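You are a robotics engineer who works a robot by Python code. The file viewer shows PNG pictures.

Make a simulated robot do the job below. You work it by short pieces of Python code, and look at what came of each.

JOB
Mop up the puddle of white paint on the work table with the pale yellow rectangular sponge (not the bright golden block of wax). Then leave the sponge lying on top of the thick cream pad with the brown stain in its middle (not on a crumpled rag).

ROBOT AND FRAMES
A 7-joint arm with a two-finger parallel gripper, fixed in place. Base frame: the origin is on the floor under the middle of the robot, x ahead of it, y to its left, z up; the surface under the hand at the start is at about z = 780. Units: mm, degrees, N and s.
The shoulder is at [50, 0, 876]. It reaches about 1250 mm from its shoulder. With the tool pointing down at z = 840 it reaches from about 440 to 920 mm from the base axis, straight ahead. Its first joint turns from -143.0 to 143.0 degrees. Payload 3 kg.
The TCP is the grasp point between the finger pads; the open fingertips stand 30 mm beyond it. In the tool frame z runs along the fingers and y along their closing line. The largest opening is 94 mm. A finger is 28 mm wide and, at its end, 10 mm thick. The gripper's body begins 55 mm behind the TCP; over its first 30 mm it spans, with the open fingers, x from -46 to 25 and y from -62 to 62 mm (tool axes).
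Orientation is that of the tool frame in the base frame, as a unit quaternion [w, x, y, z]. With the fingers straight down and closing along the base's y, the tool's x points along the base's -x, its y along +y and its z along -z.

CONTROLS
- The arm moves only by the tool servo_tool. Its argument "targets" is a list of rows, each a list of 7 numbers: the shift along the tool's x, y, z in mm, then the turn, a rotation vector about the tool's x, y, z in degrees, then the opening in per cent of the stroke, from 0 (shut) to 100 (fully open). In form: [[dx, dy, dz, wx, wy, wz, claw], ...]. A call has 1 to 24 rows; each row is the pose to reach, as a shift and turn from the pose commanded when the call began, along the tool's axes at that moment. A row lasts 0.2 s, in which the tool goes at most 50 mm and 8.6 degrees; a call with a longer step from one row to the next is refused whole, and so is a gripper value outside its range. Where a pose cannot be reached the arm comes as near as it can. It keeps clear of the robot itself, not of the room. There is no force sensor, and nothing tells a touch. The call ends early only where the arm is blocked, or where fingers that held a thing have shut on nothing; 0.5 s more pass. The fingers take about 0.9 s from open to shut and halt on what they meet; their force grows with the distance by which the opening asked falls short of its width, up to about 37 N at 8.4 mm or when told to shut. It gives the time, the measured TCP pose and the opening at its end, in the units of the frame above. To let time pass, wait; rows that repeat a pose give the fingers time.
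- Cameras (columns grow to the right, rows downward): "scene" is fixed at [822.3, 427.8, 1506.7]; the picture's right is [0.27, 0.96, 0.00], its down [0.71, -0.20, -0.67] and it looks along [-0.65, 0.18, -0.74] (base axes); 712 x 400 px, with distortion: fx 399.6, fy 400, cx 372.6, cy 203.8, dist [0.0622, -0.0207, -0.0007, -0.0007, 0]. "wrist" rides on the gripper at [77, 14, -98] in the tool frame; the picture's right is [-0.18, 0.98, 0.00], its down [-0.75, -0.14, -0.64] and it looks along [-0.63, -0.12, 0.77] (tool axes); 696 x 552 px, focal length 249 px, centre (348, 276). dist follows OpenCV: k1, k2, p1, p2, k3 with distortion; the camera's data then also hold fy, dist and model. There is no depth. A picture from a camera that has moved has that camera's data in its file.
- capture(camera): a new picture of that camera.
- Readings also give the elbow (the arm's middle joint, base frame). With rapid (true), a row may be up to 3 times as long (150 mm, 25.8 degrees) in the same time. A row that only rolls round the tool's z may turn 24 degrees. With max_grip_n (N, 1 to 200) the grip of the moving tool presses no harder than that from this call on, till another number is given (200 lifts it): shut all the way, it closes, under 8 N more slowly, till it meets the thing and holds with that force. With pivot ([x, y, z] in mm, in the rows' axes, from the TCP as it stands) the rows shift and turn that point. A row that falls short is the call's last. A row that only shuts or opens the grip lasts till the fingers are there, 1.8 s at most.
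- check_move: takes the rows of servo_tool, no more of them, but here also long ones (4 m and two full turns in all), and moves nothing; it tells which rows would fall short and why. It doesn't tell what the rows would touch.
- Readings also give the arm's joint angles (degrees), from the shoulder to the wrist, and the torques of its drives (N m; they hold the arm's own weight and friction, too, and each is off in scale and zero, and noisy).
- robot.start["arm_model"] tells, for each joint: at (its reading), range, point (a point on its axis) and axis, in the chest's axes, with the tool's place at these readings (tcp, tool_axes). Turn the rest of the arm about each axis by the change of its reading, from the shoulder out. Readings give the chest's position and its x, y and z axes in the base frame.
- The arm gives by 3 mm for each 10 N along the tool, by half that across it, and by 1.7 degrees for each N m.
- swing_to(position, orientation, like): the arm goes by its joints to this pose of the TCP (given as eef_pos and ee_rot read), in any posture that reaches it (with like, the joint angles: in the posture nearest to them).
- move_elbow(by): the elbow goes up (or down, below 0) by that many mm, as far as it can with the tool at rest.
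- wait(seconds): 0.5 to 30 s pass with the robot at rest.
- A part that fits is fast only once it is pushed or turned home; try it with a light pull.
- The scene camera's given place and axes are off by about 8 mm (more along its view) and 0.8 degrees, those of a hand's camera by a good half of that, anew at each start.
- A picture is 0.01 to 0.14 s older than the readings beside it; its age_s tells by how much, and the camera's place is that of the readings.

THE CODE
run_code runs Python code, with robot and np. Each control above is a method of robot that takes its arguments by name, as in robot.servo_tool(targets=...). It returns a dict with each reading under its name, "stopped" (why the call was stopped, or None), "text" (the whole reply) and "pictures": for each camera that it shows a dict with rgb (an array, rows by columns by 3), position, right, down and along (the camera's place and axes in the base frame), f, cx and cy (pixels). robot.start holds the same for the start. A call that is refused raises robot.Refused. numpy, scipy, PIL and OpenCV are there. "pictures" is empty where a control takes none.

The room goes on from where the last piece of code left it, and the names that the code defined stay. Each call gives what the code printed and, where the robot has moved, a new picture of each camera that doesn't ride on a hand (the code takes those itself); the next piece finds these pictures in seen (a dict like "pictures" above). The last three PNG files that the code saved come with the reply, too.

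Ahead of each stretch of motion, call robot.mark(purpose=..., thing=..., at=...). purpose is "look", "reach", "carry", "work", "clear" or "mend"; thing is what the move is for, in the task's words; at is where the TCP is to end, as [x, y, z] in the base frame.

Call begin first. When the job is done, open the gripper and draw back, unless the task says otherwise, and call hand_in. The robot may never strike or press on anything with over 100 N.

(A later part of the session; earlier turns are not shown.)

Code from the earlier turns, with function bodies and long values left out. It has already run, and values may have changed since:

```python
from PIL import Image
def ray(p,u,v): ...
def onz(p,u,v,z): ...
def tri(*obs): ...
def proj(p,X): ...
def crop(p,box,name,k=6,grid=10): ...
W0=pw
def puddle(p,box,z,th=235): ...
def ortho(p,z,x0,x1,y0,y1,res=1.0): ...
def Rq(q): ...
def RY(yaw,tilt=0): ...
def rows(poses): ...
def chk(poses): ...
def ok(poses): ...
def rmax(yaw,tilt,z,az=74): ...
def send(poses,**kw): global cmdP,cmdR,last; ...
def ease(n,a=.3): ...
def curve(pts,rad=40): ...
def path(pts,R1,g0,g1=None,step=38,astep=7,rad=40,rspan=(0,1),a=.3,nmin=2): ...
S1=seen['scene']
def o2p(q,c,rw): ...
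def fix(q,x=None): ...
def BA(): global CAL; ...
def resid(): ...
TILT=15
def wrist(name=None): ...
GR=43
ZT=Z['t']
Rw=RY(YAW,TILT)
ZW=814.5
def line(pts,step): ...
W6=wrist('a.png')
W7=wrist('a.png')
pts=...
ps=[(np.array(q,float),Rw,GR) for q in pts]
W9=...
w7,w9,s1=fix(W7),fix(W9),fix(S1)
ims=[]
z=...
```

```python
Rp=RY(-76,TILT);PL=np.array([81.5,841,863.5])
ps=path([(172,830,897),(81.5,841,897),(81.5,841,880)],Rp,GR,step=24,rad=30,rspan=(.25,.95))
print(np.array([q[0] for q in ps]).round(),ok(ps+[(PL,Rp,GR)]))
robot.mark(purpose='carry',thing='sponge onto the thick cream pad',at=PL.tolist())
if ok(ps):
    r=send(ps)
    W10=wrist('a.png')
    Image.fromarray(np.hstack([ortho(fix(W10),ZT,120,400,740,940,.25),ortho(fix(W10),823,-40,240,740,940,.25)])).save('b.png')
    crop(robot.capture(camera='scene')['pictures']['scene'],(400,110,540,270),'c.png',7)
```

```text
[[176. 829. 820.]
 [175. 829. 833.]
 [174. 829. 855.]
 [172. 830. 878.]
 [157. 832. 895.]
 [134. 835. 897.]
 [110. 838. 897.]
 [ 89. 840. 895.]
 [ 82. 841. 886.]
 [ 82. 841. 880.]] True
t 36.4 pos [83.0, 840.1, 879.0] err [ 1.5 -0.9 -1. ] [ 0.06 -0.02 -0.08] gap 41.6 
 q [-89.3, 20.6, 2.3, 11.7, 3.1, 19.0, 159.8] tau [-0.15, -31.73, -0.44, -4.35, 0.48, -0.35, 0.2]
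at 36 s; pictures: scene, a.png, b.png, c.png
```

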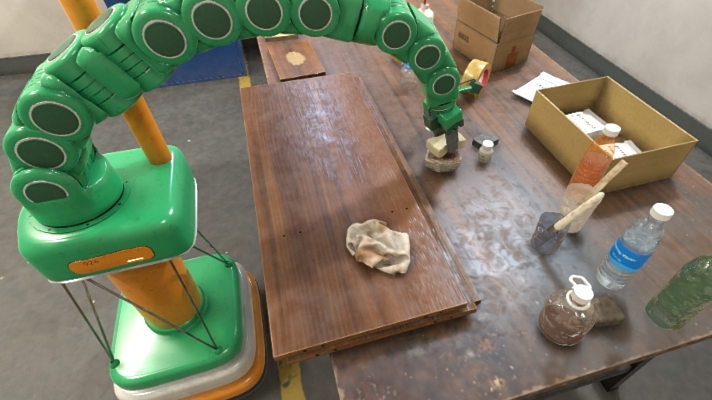

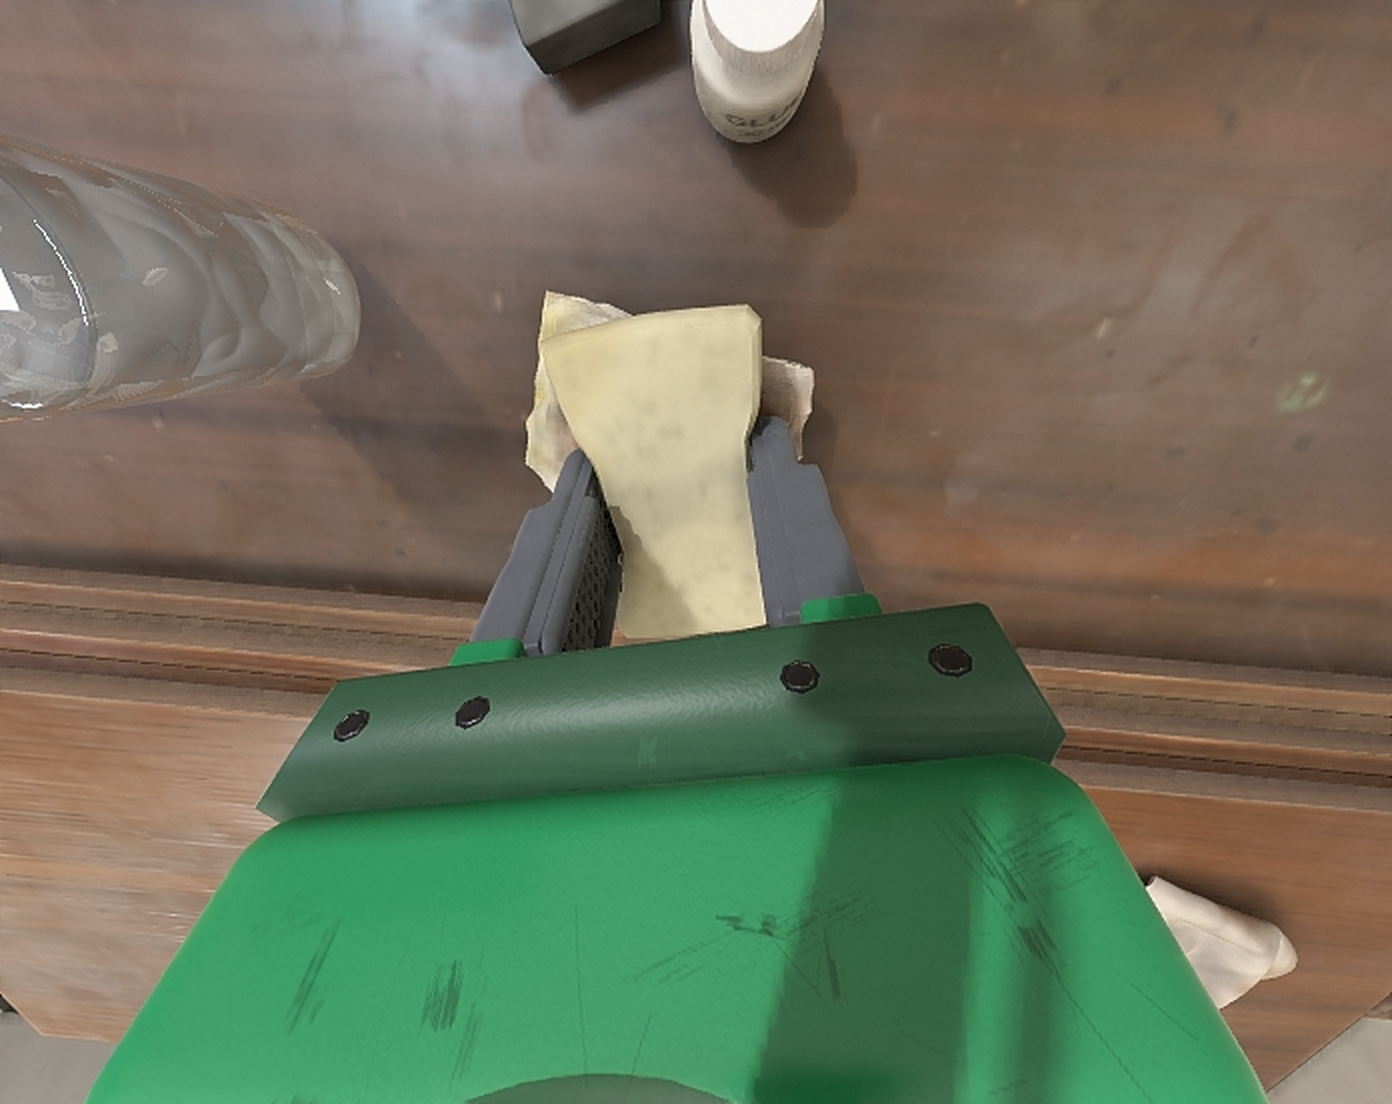

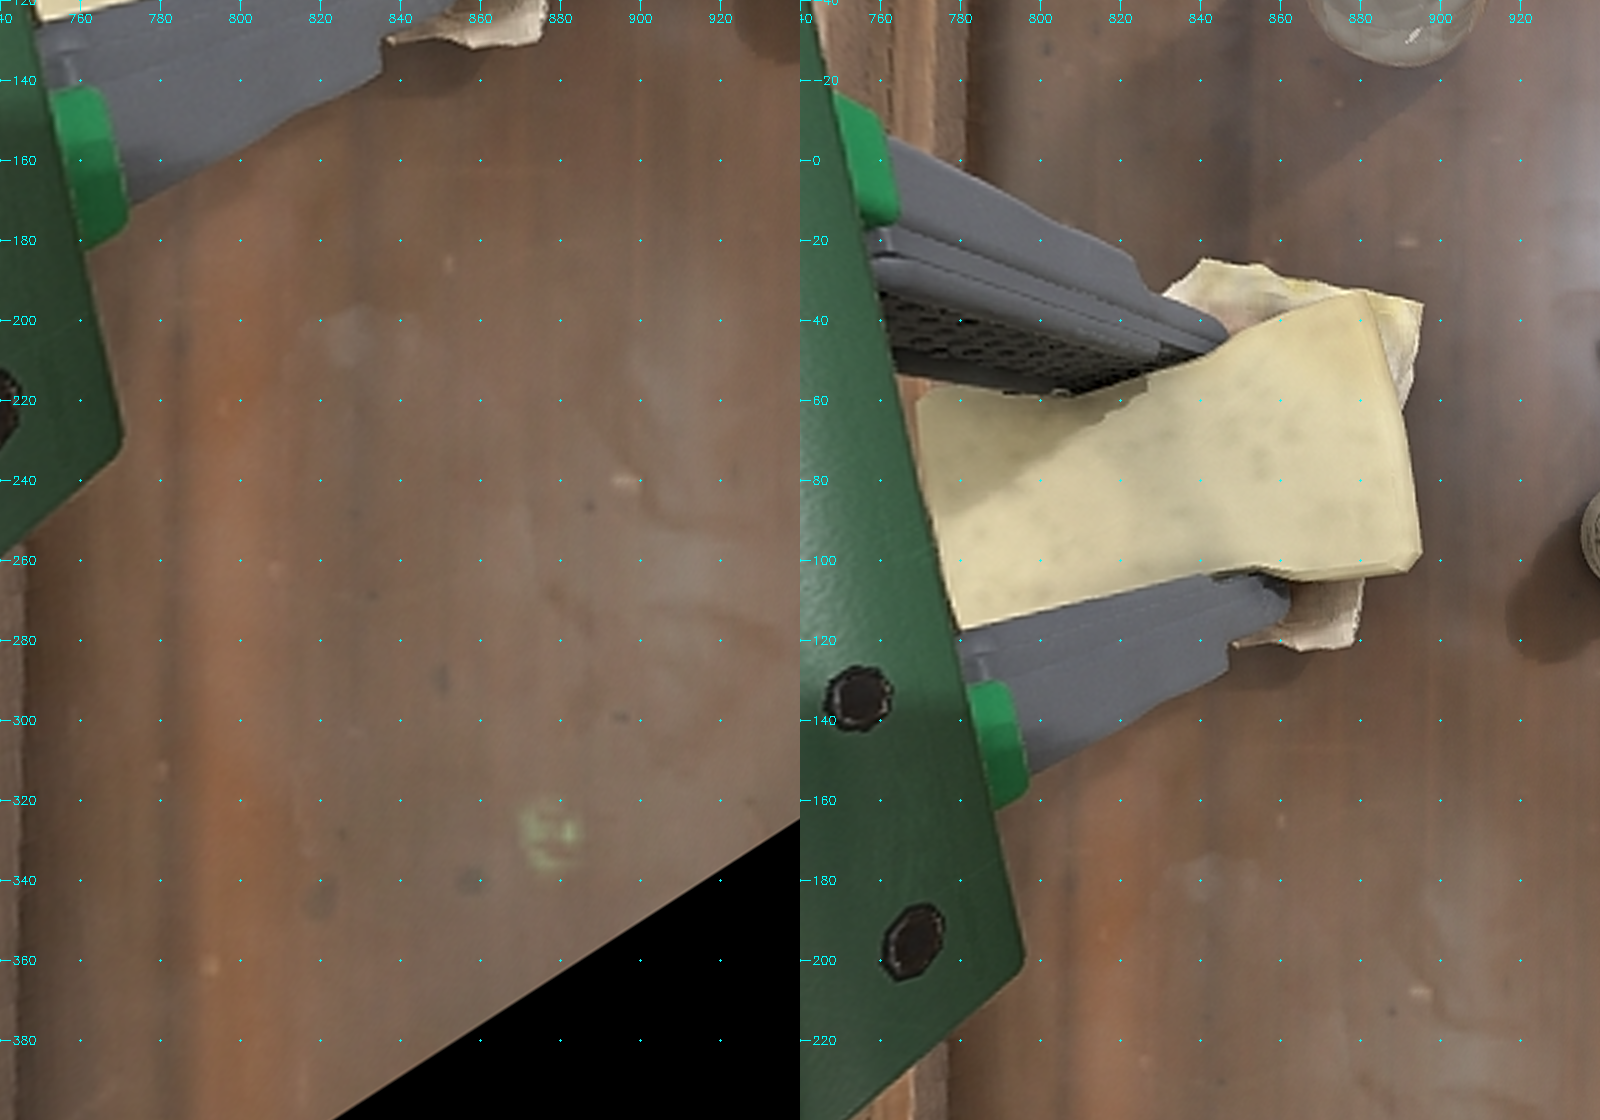

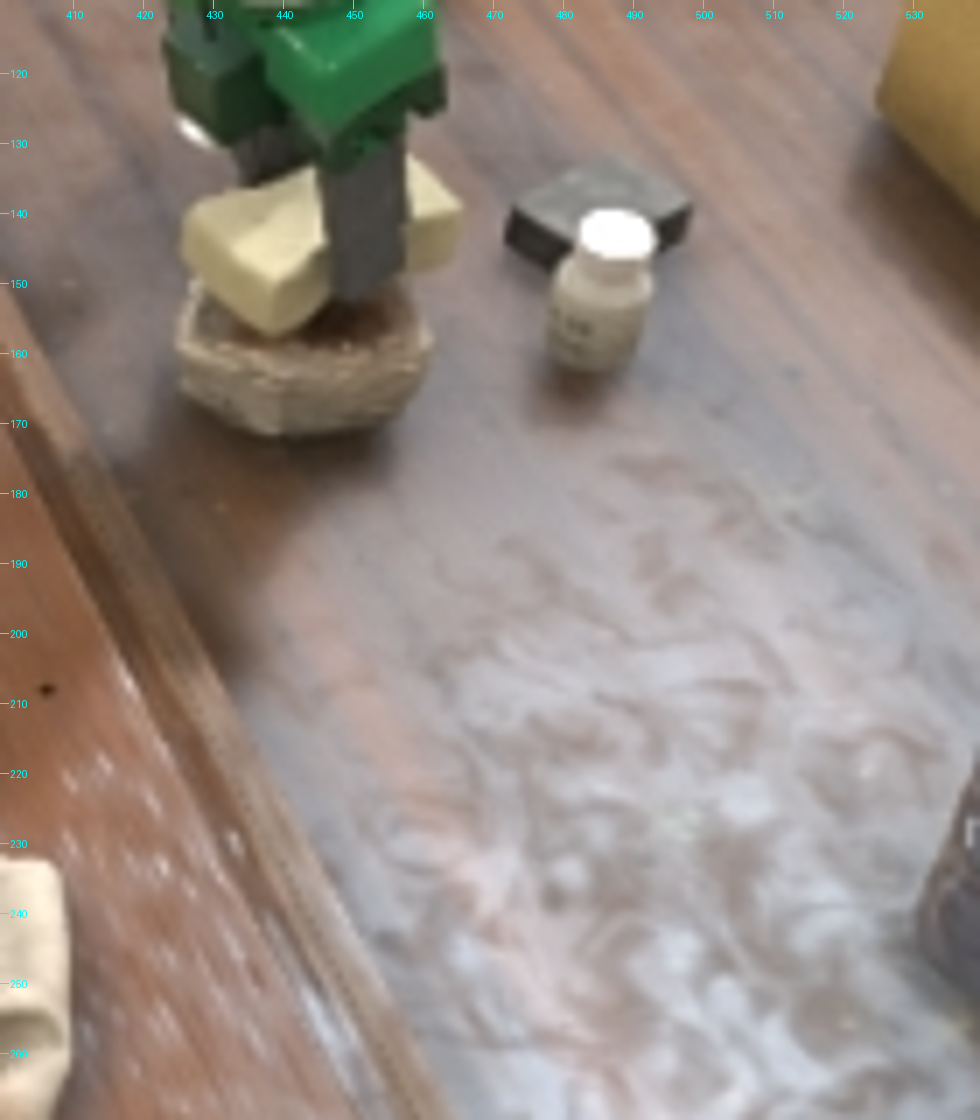

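```python
PL=np.array([80,840.5,864.])
ps=[(np.array([81,841,875.]),Rp,GR),(np.array([80.3,840.7,869.]),Rp,GR),(np.array([80,840.5,865.5]),Rp,GR),(PL,Rp,GR)]
robot.mark(purpose='carry',thing='sponge onto the thick cream pad',at=PL.tolist())
r=send(ps)
W11=wrist('a.png')
crop(robot.capture(camera='scene')['pictures']['scene'],(400,110,500,190),'c.png',10)
```

```text
t 37.7 pos [80.3, 841.4, 862.8] err [ 0.3  0.9 -1.2] [ 0.06 -0.02 -0.08] gap 41.6 
 q [-89.2, 20.9, 2.1, 12.0, 3.3, 18.3, 159.8] tau [0.15, -29.98, -0.15, -2.78, 0.38, -0.52, 0.15]
at 38 s; pictures: scene, a.png, c.png
```

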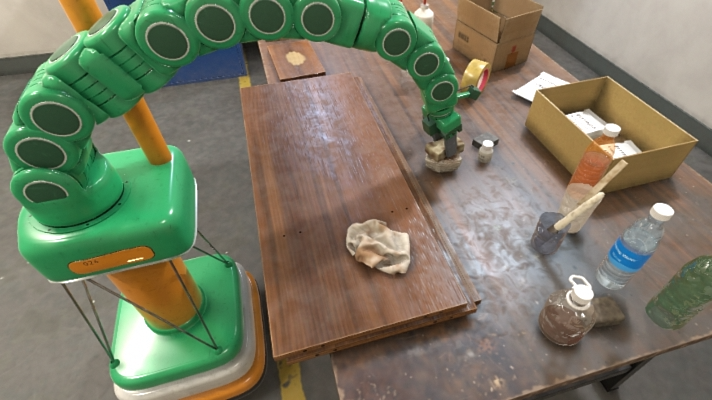

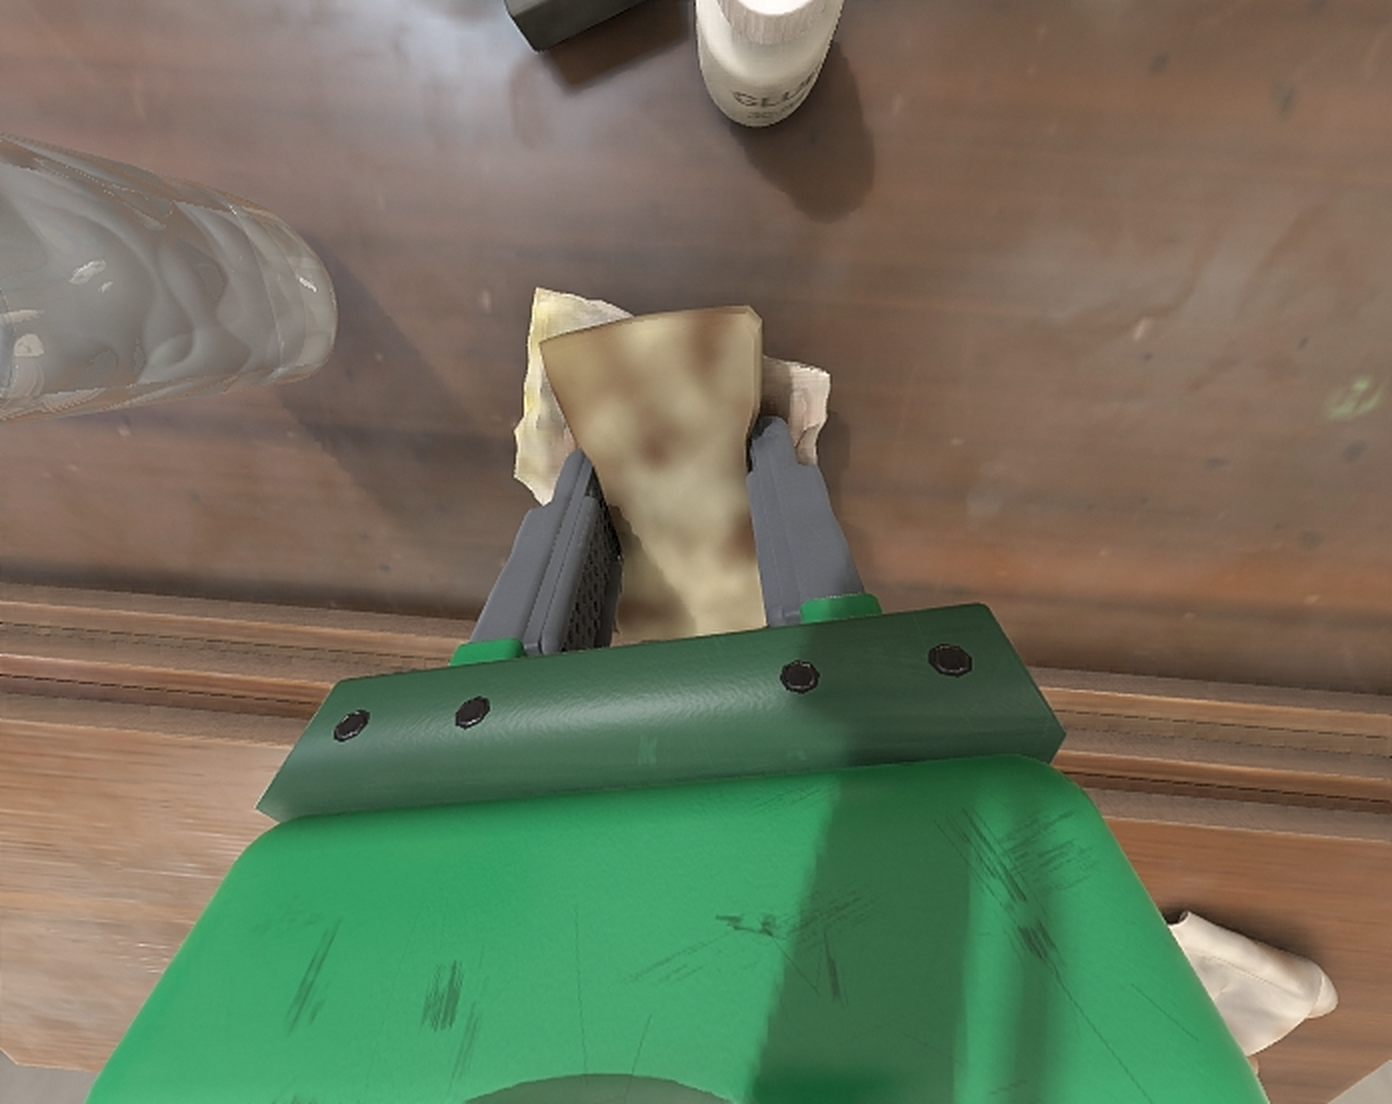

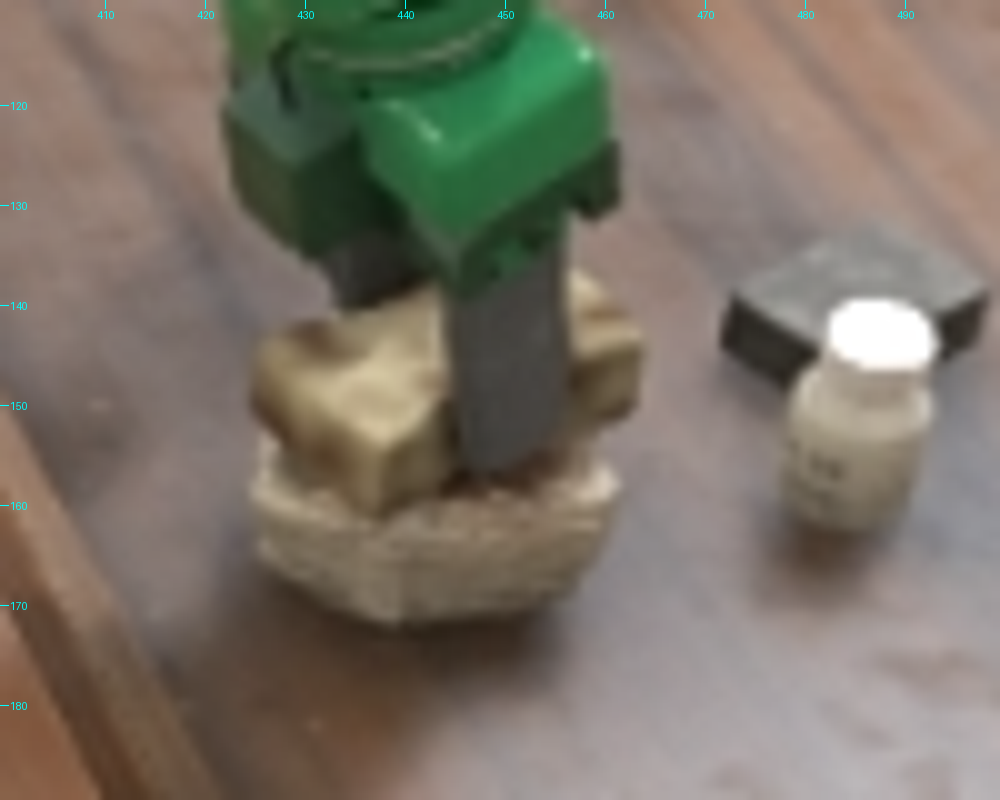

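```python
E=np.array([105,790,985.])
robot.mark(purpose='clear',thing='pale yellow sponge',at=E.tolist())
zt=Rp.as_matrix()[:,2]
ps=[(PL,Rp,55),(PL,Rp,68),(PL,Rp,80)]+path([PL-60*zt,E],Rp,84,100,step=28,rad=30)
print(ok(ps))
if ok(ps):
    r=send(ps)
    W12=wrist('a.png')
    S9=robot.capture(camera='scene')['pictures']['scene']
    crop(S9,(400,110,540,270),'c.png',7)
    Image.fromarray(np.vstack([S1['rgb'],S9['rgb']])).resize((1246,1400),Image.LANCZOS).save('b.png')
```

```text
True
t 40.3 pos [103.4, 788.3, 984.4] err [-1.6 -1.7 -0.6] [0.05 0.09 0.26] gap 93.6 
 q [-86.5, 16.2, 1.7, 14.1, 3.4, 20.3, 158.1] tau [-0.23, -30.21, -0.14, -3.82, 0.37, -0.77, 0.22]
at 40 s; pictures: scene, a.png, c.png, b.png
```

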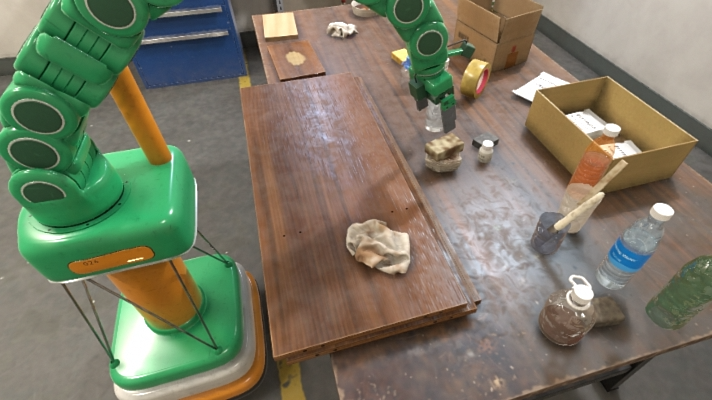

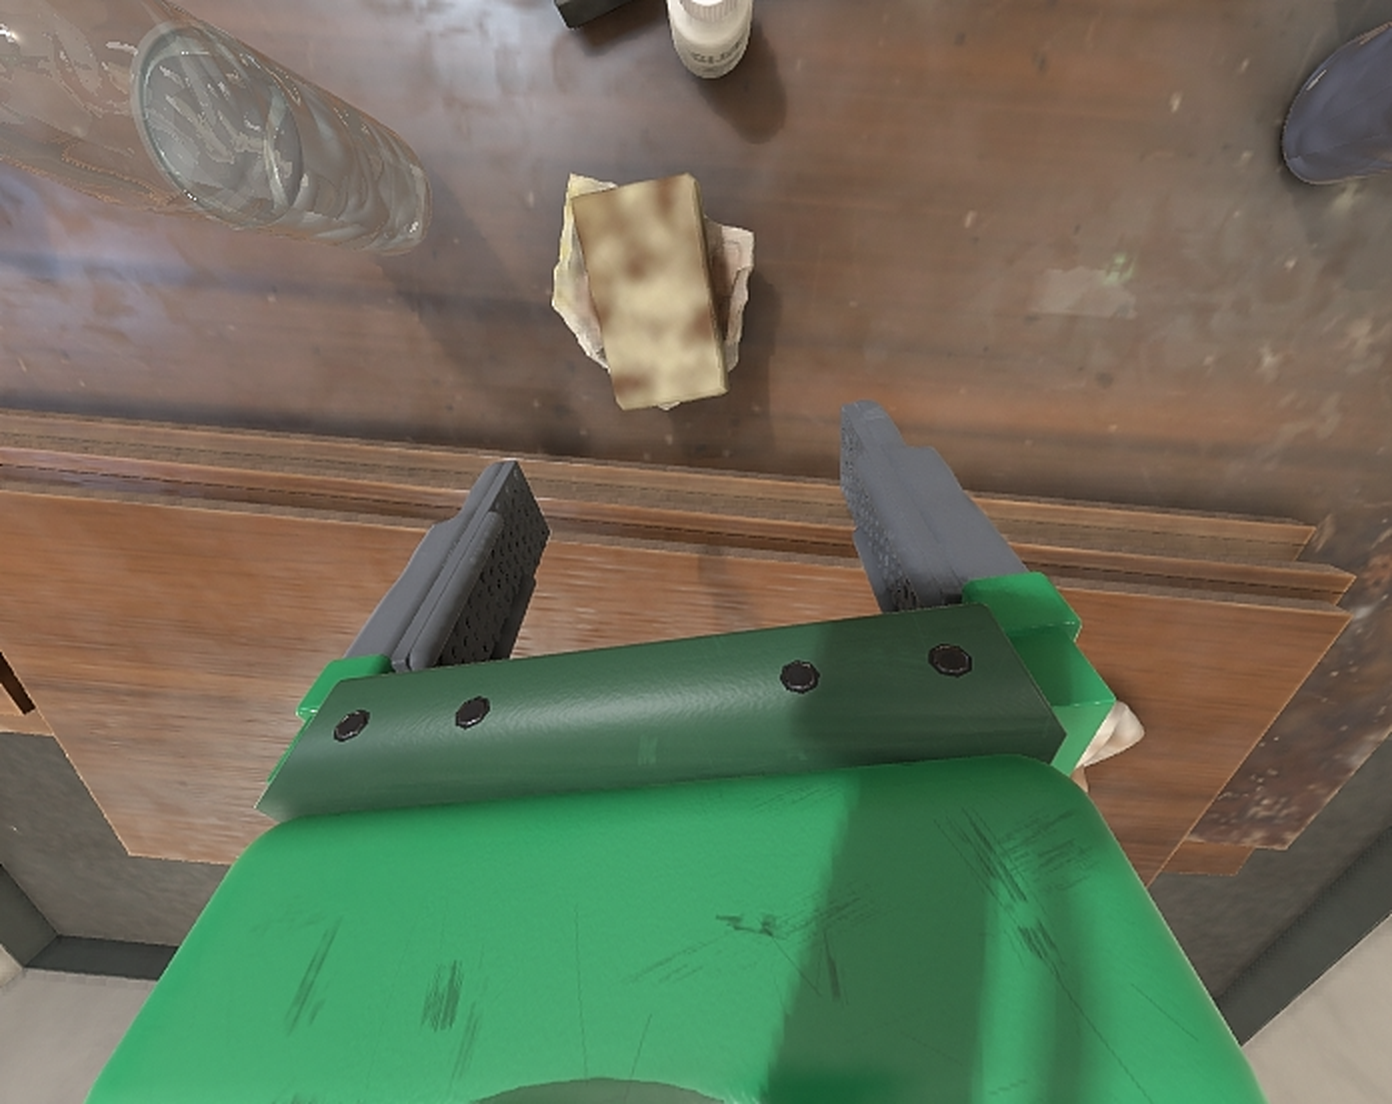

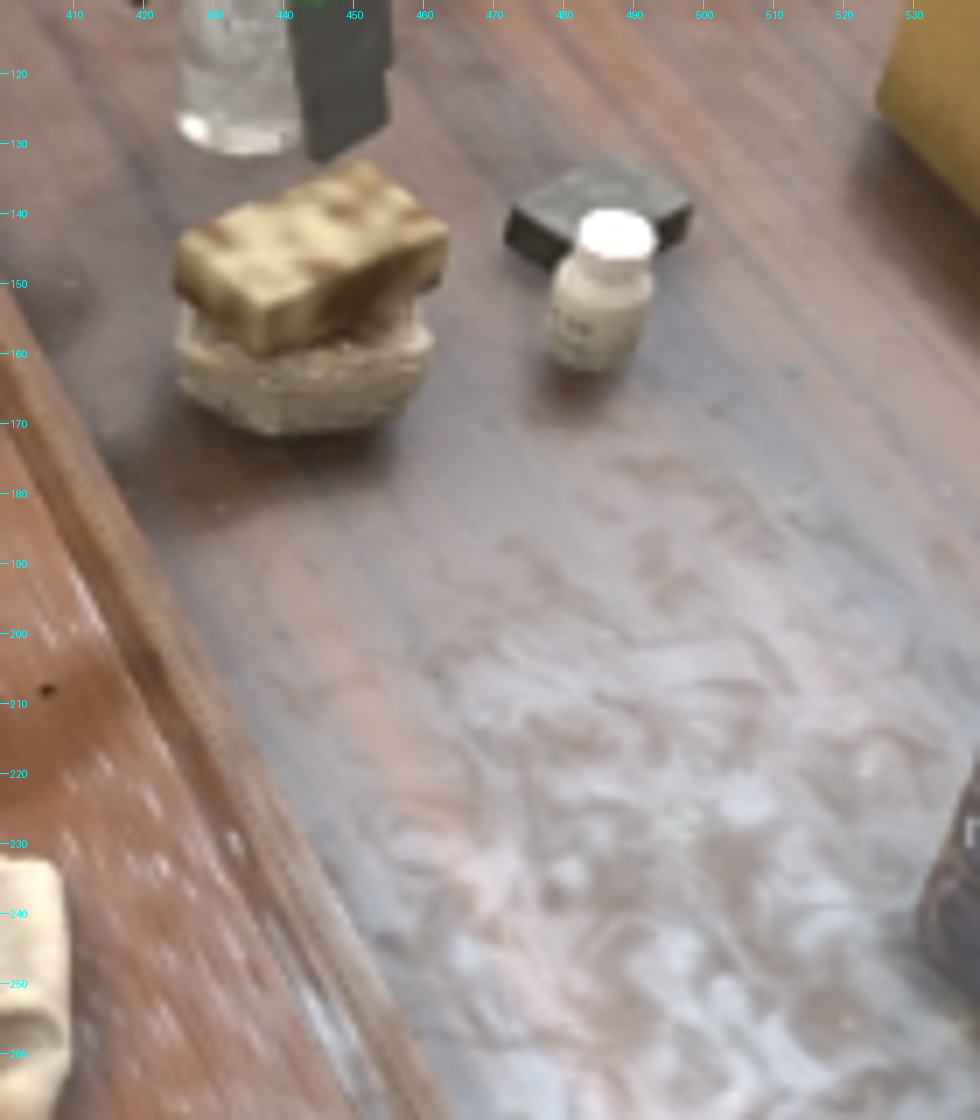

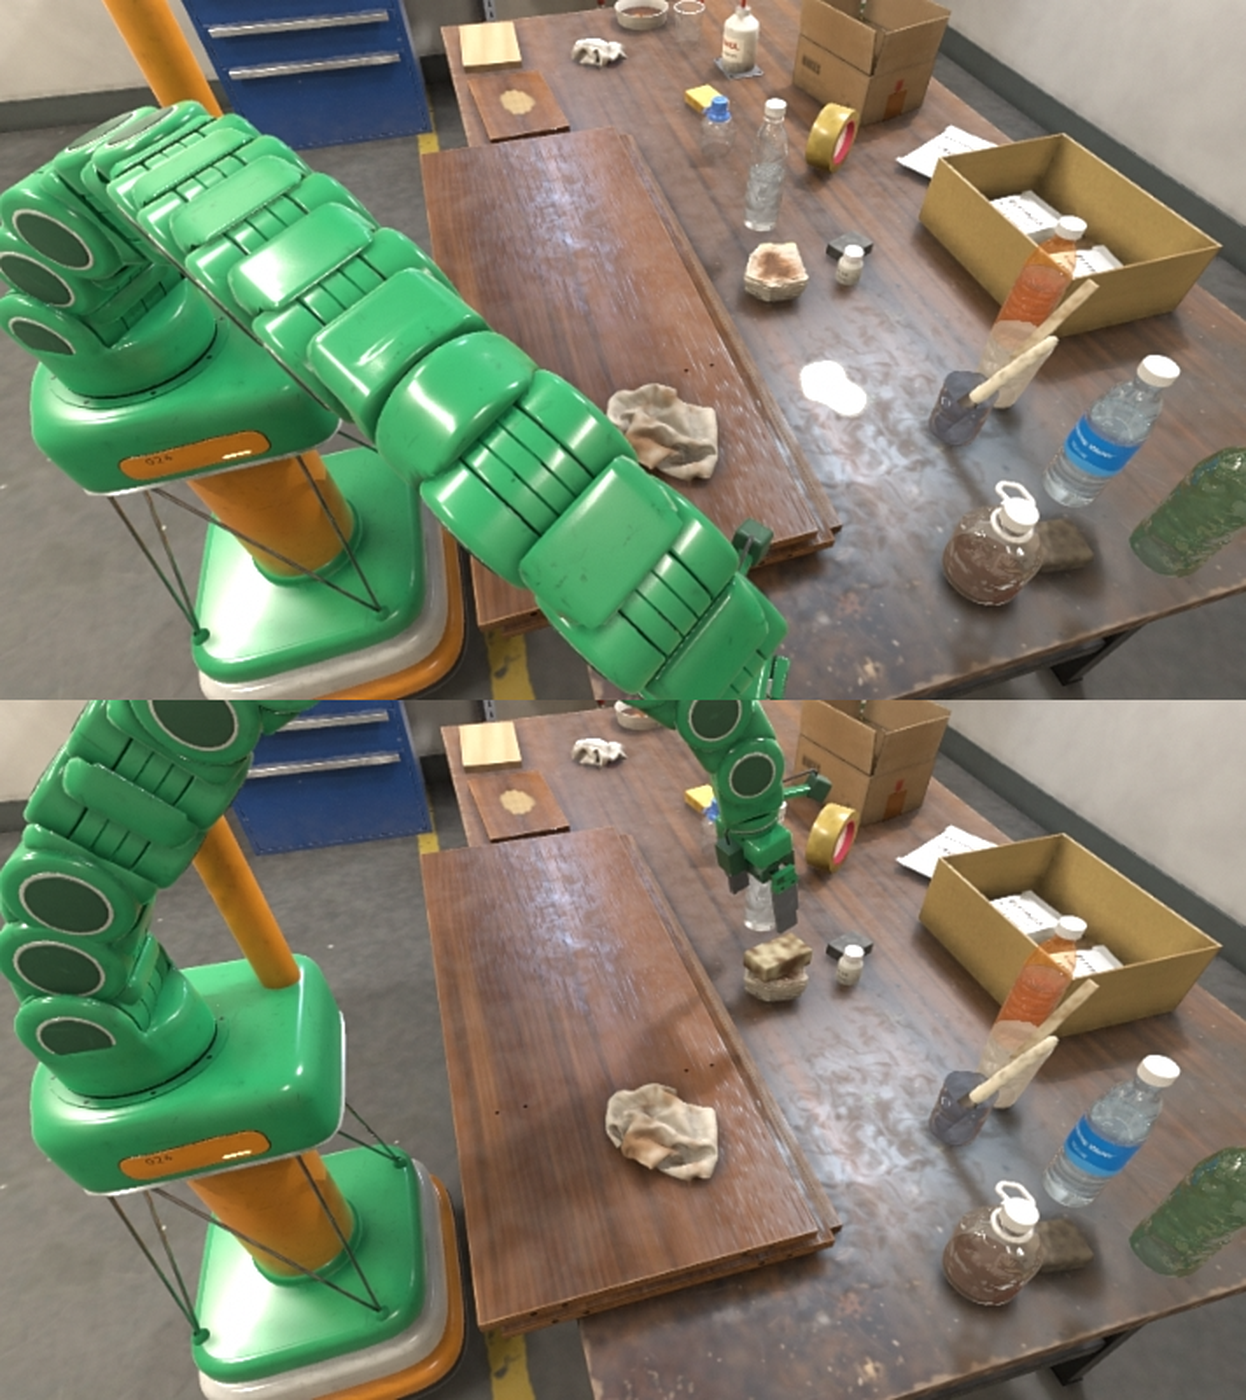

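```python
W13=wrist()
Image.fromarray(np.hstack([ortho(fix(q),ZT,140,420,770,930,.4) for q in (W0,W9,W11,W13)])).save('b.png')
```

```text
at 40 s; pictures: b.png
```

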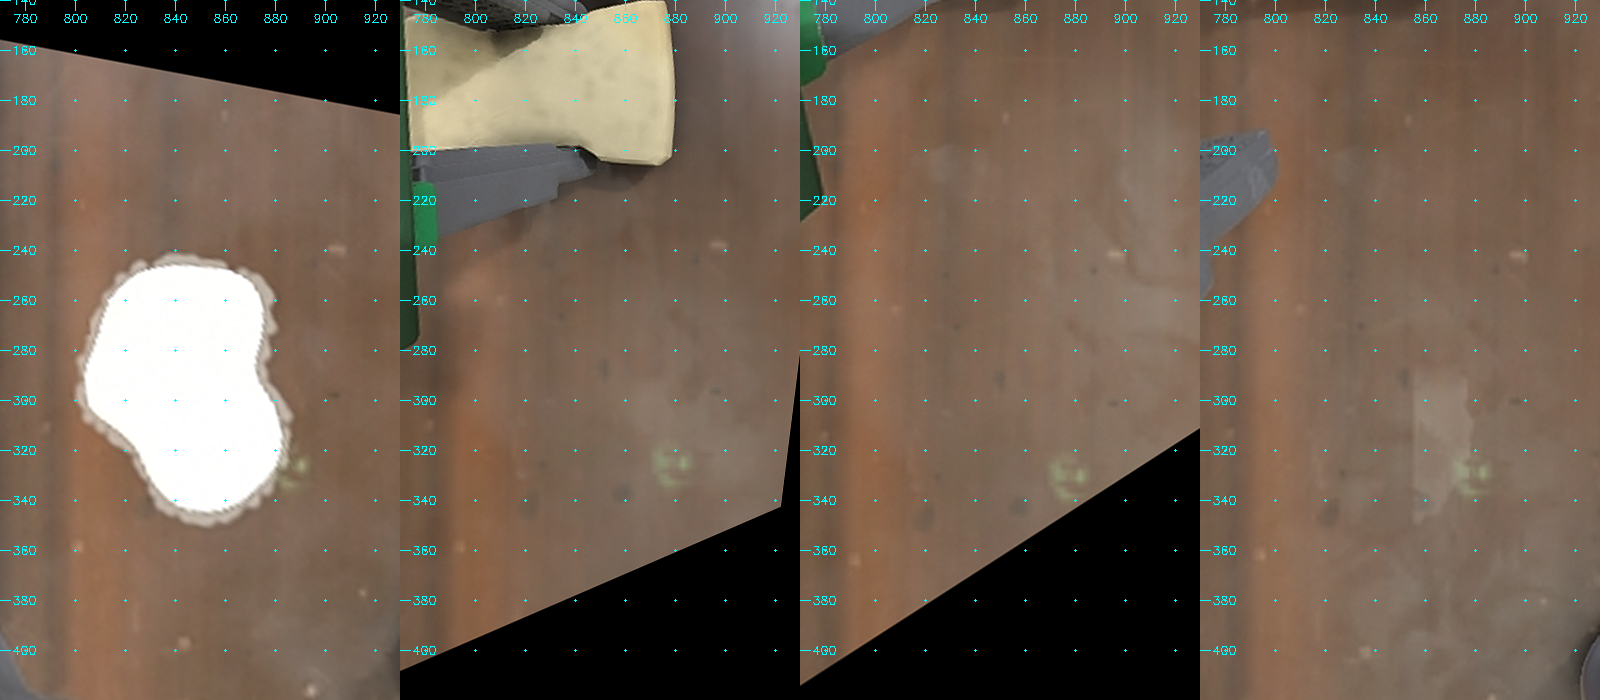

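Request:
hand_in()

```text
Handed in.
```

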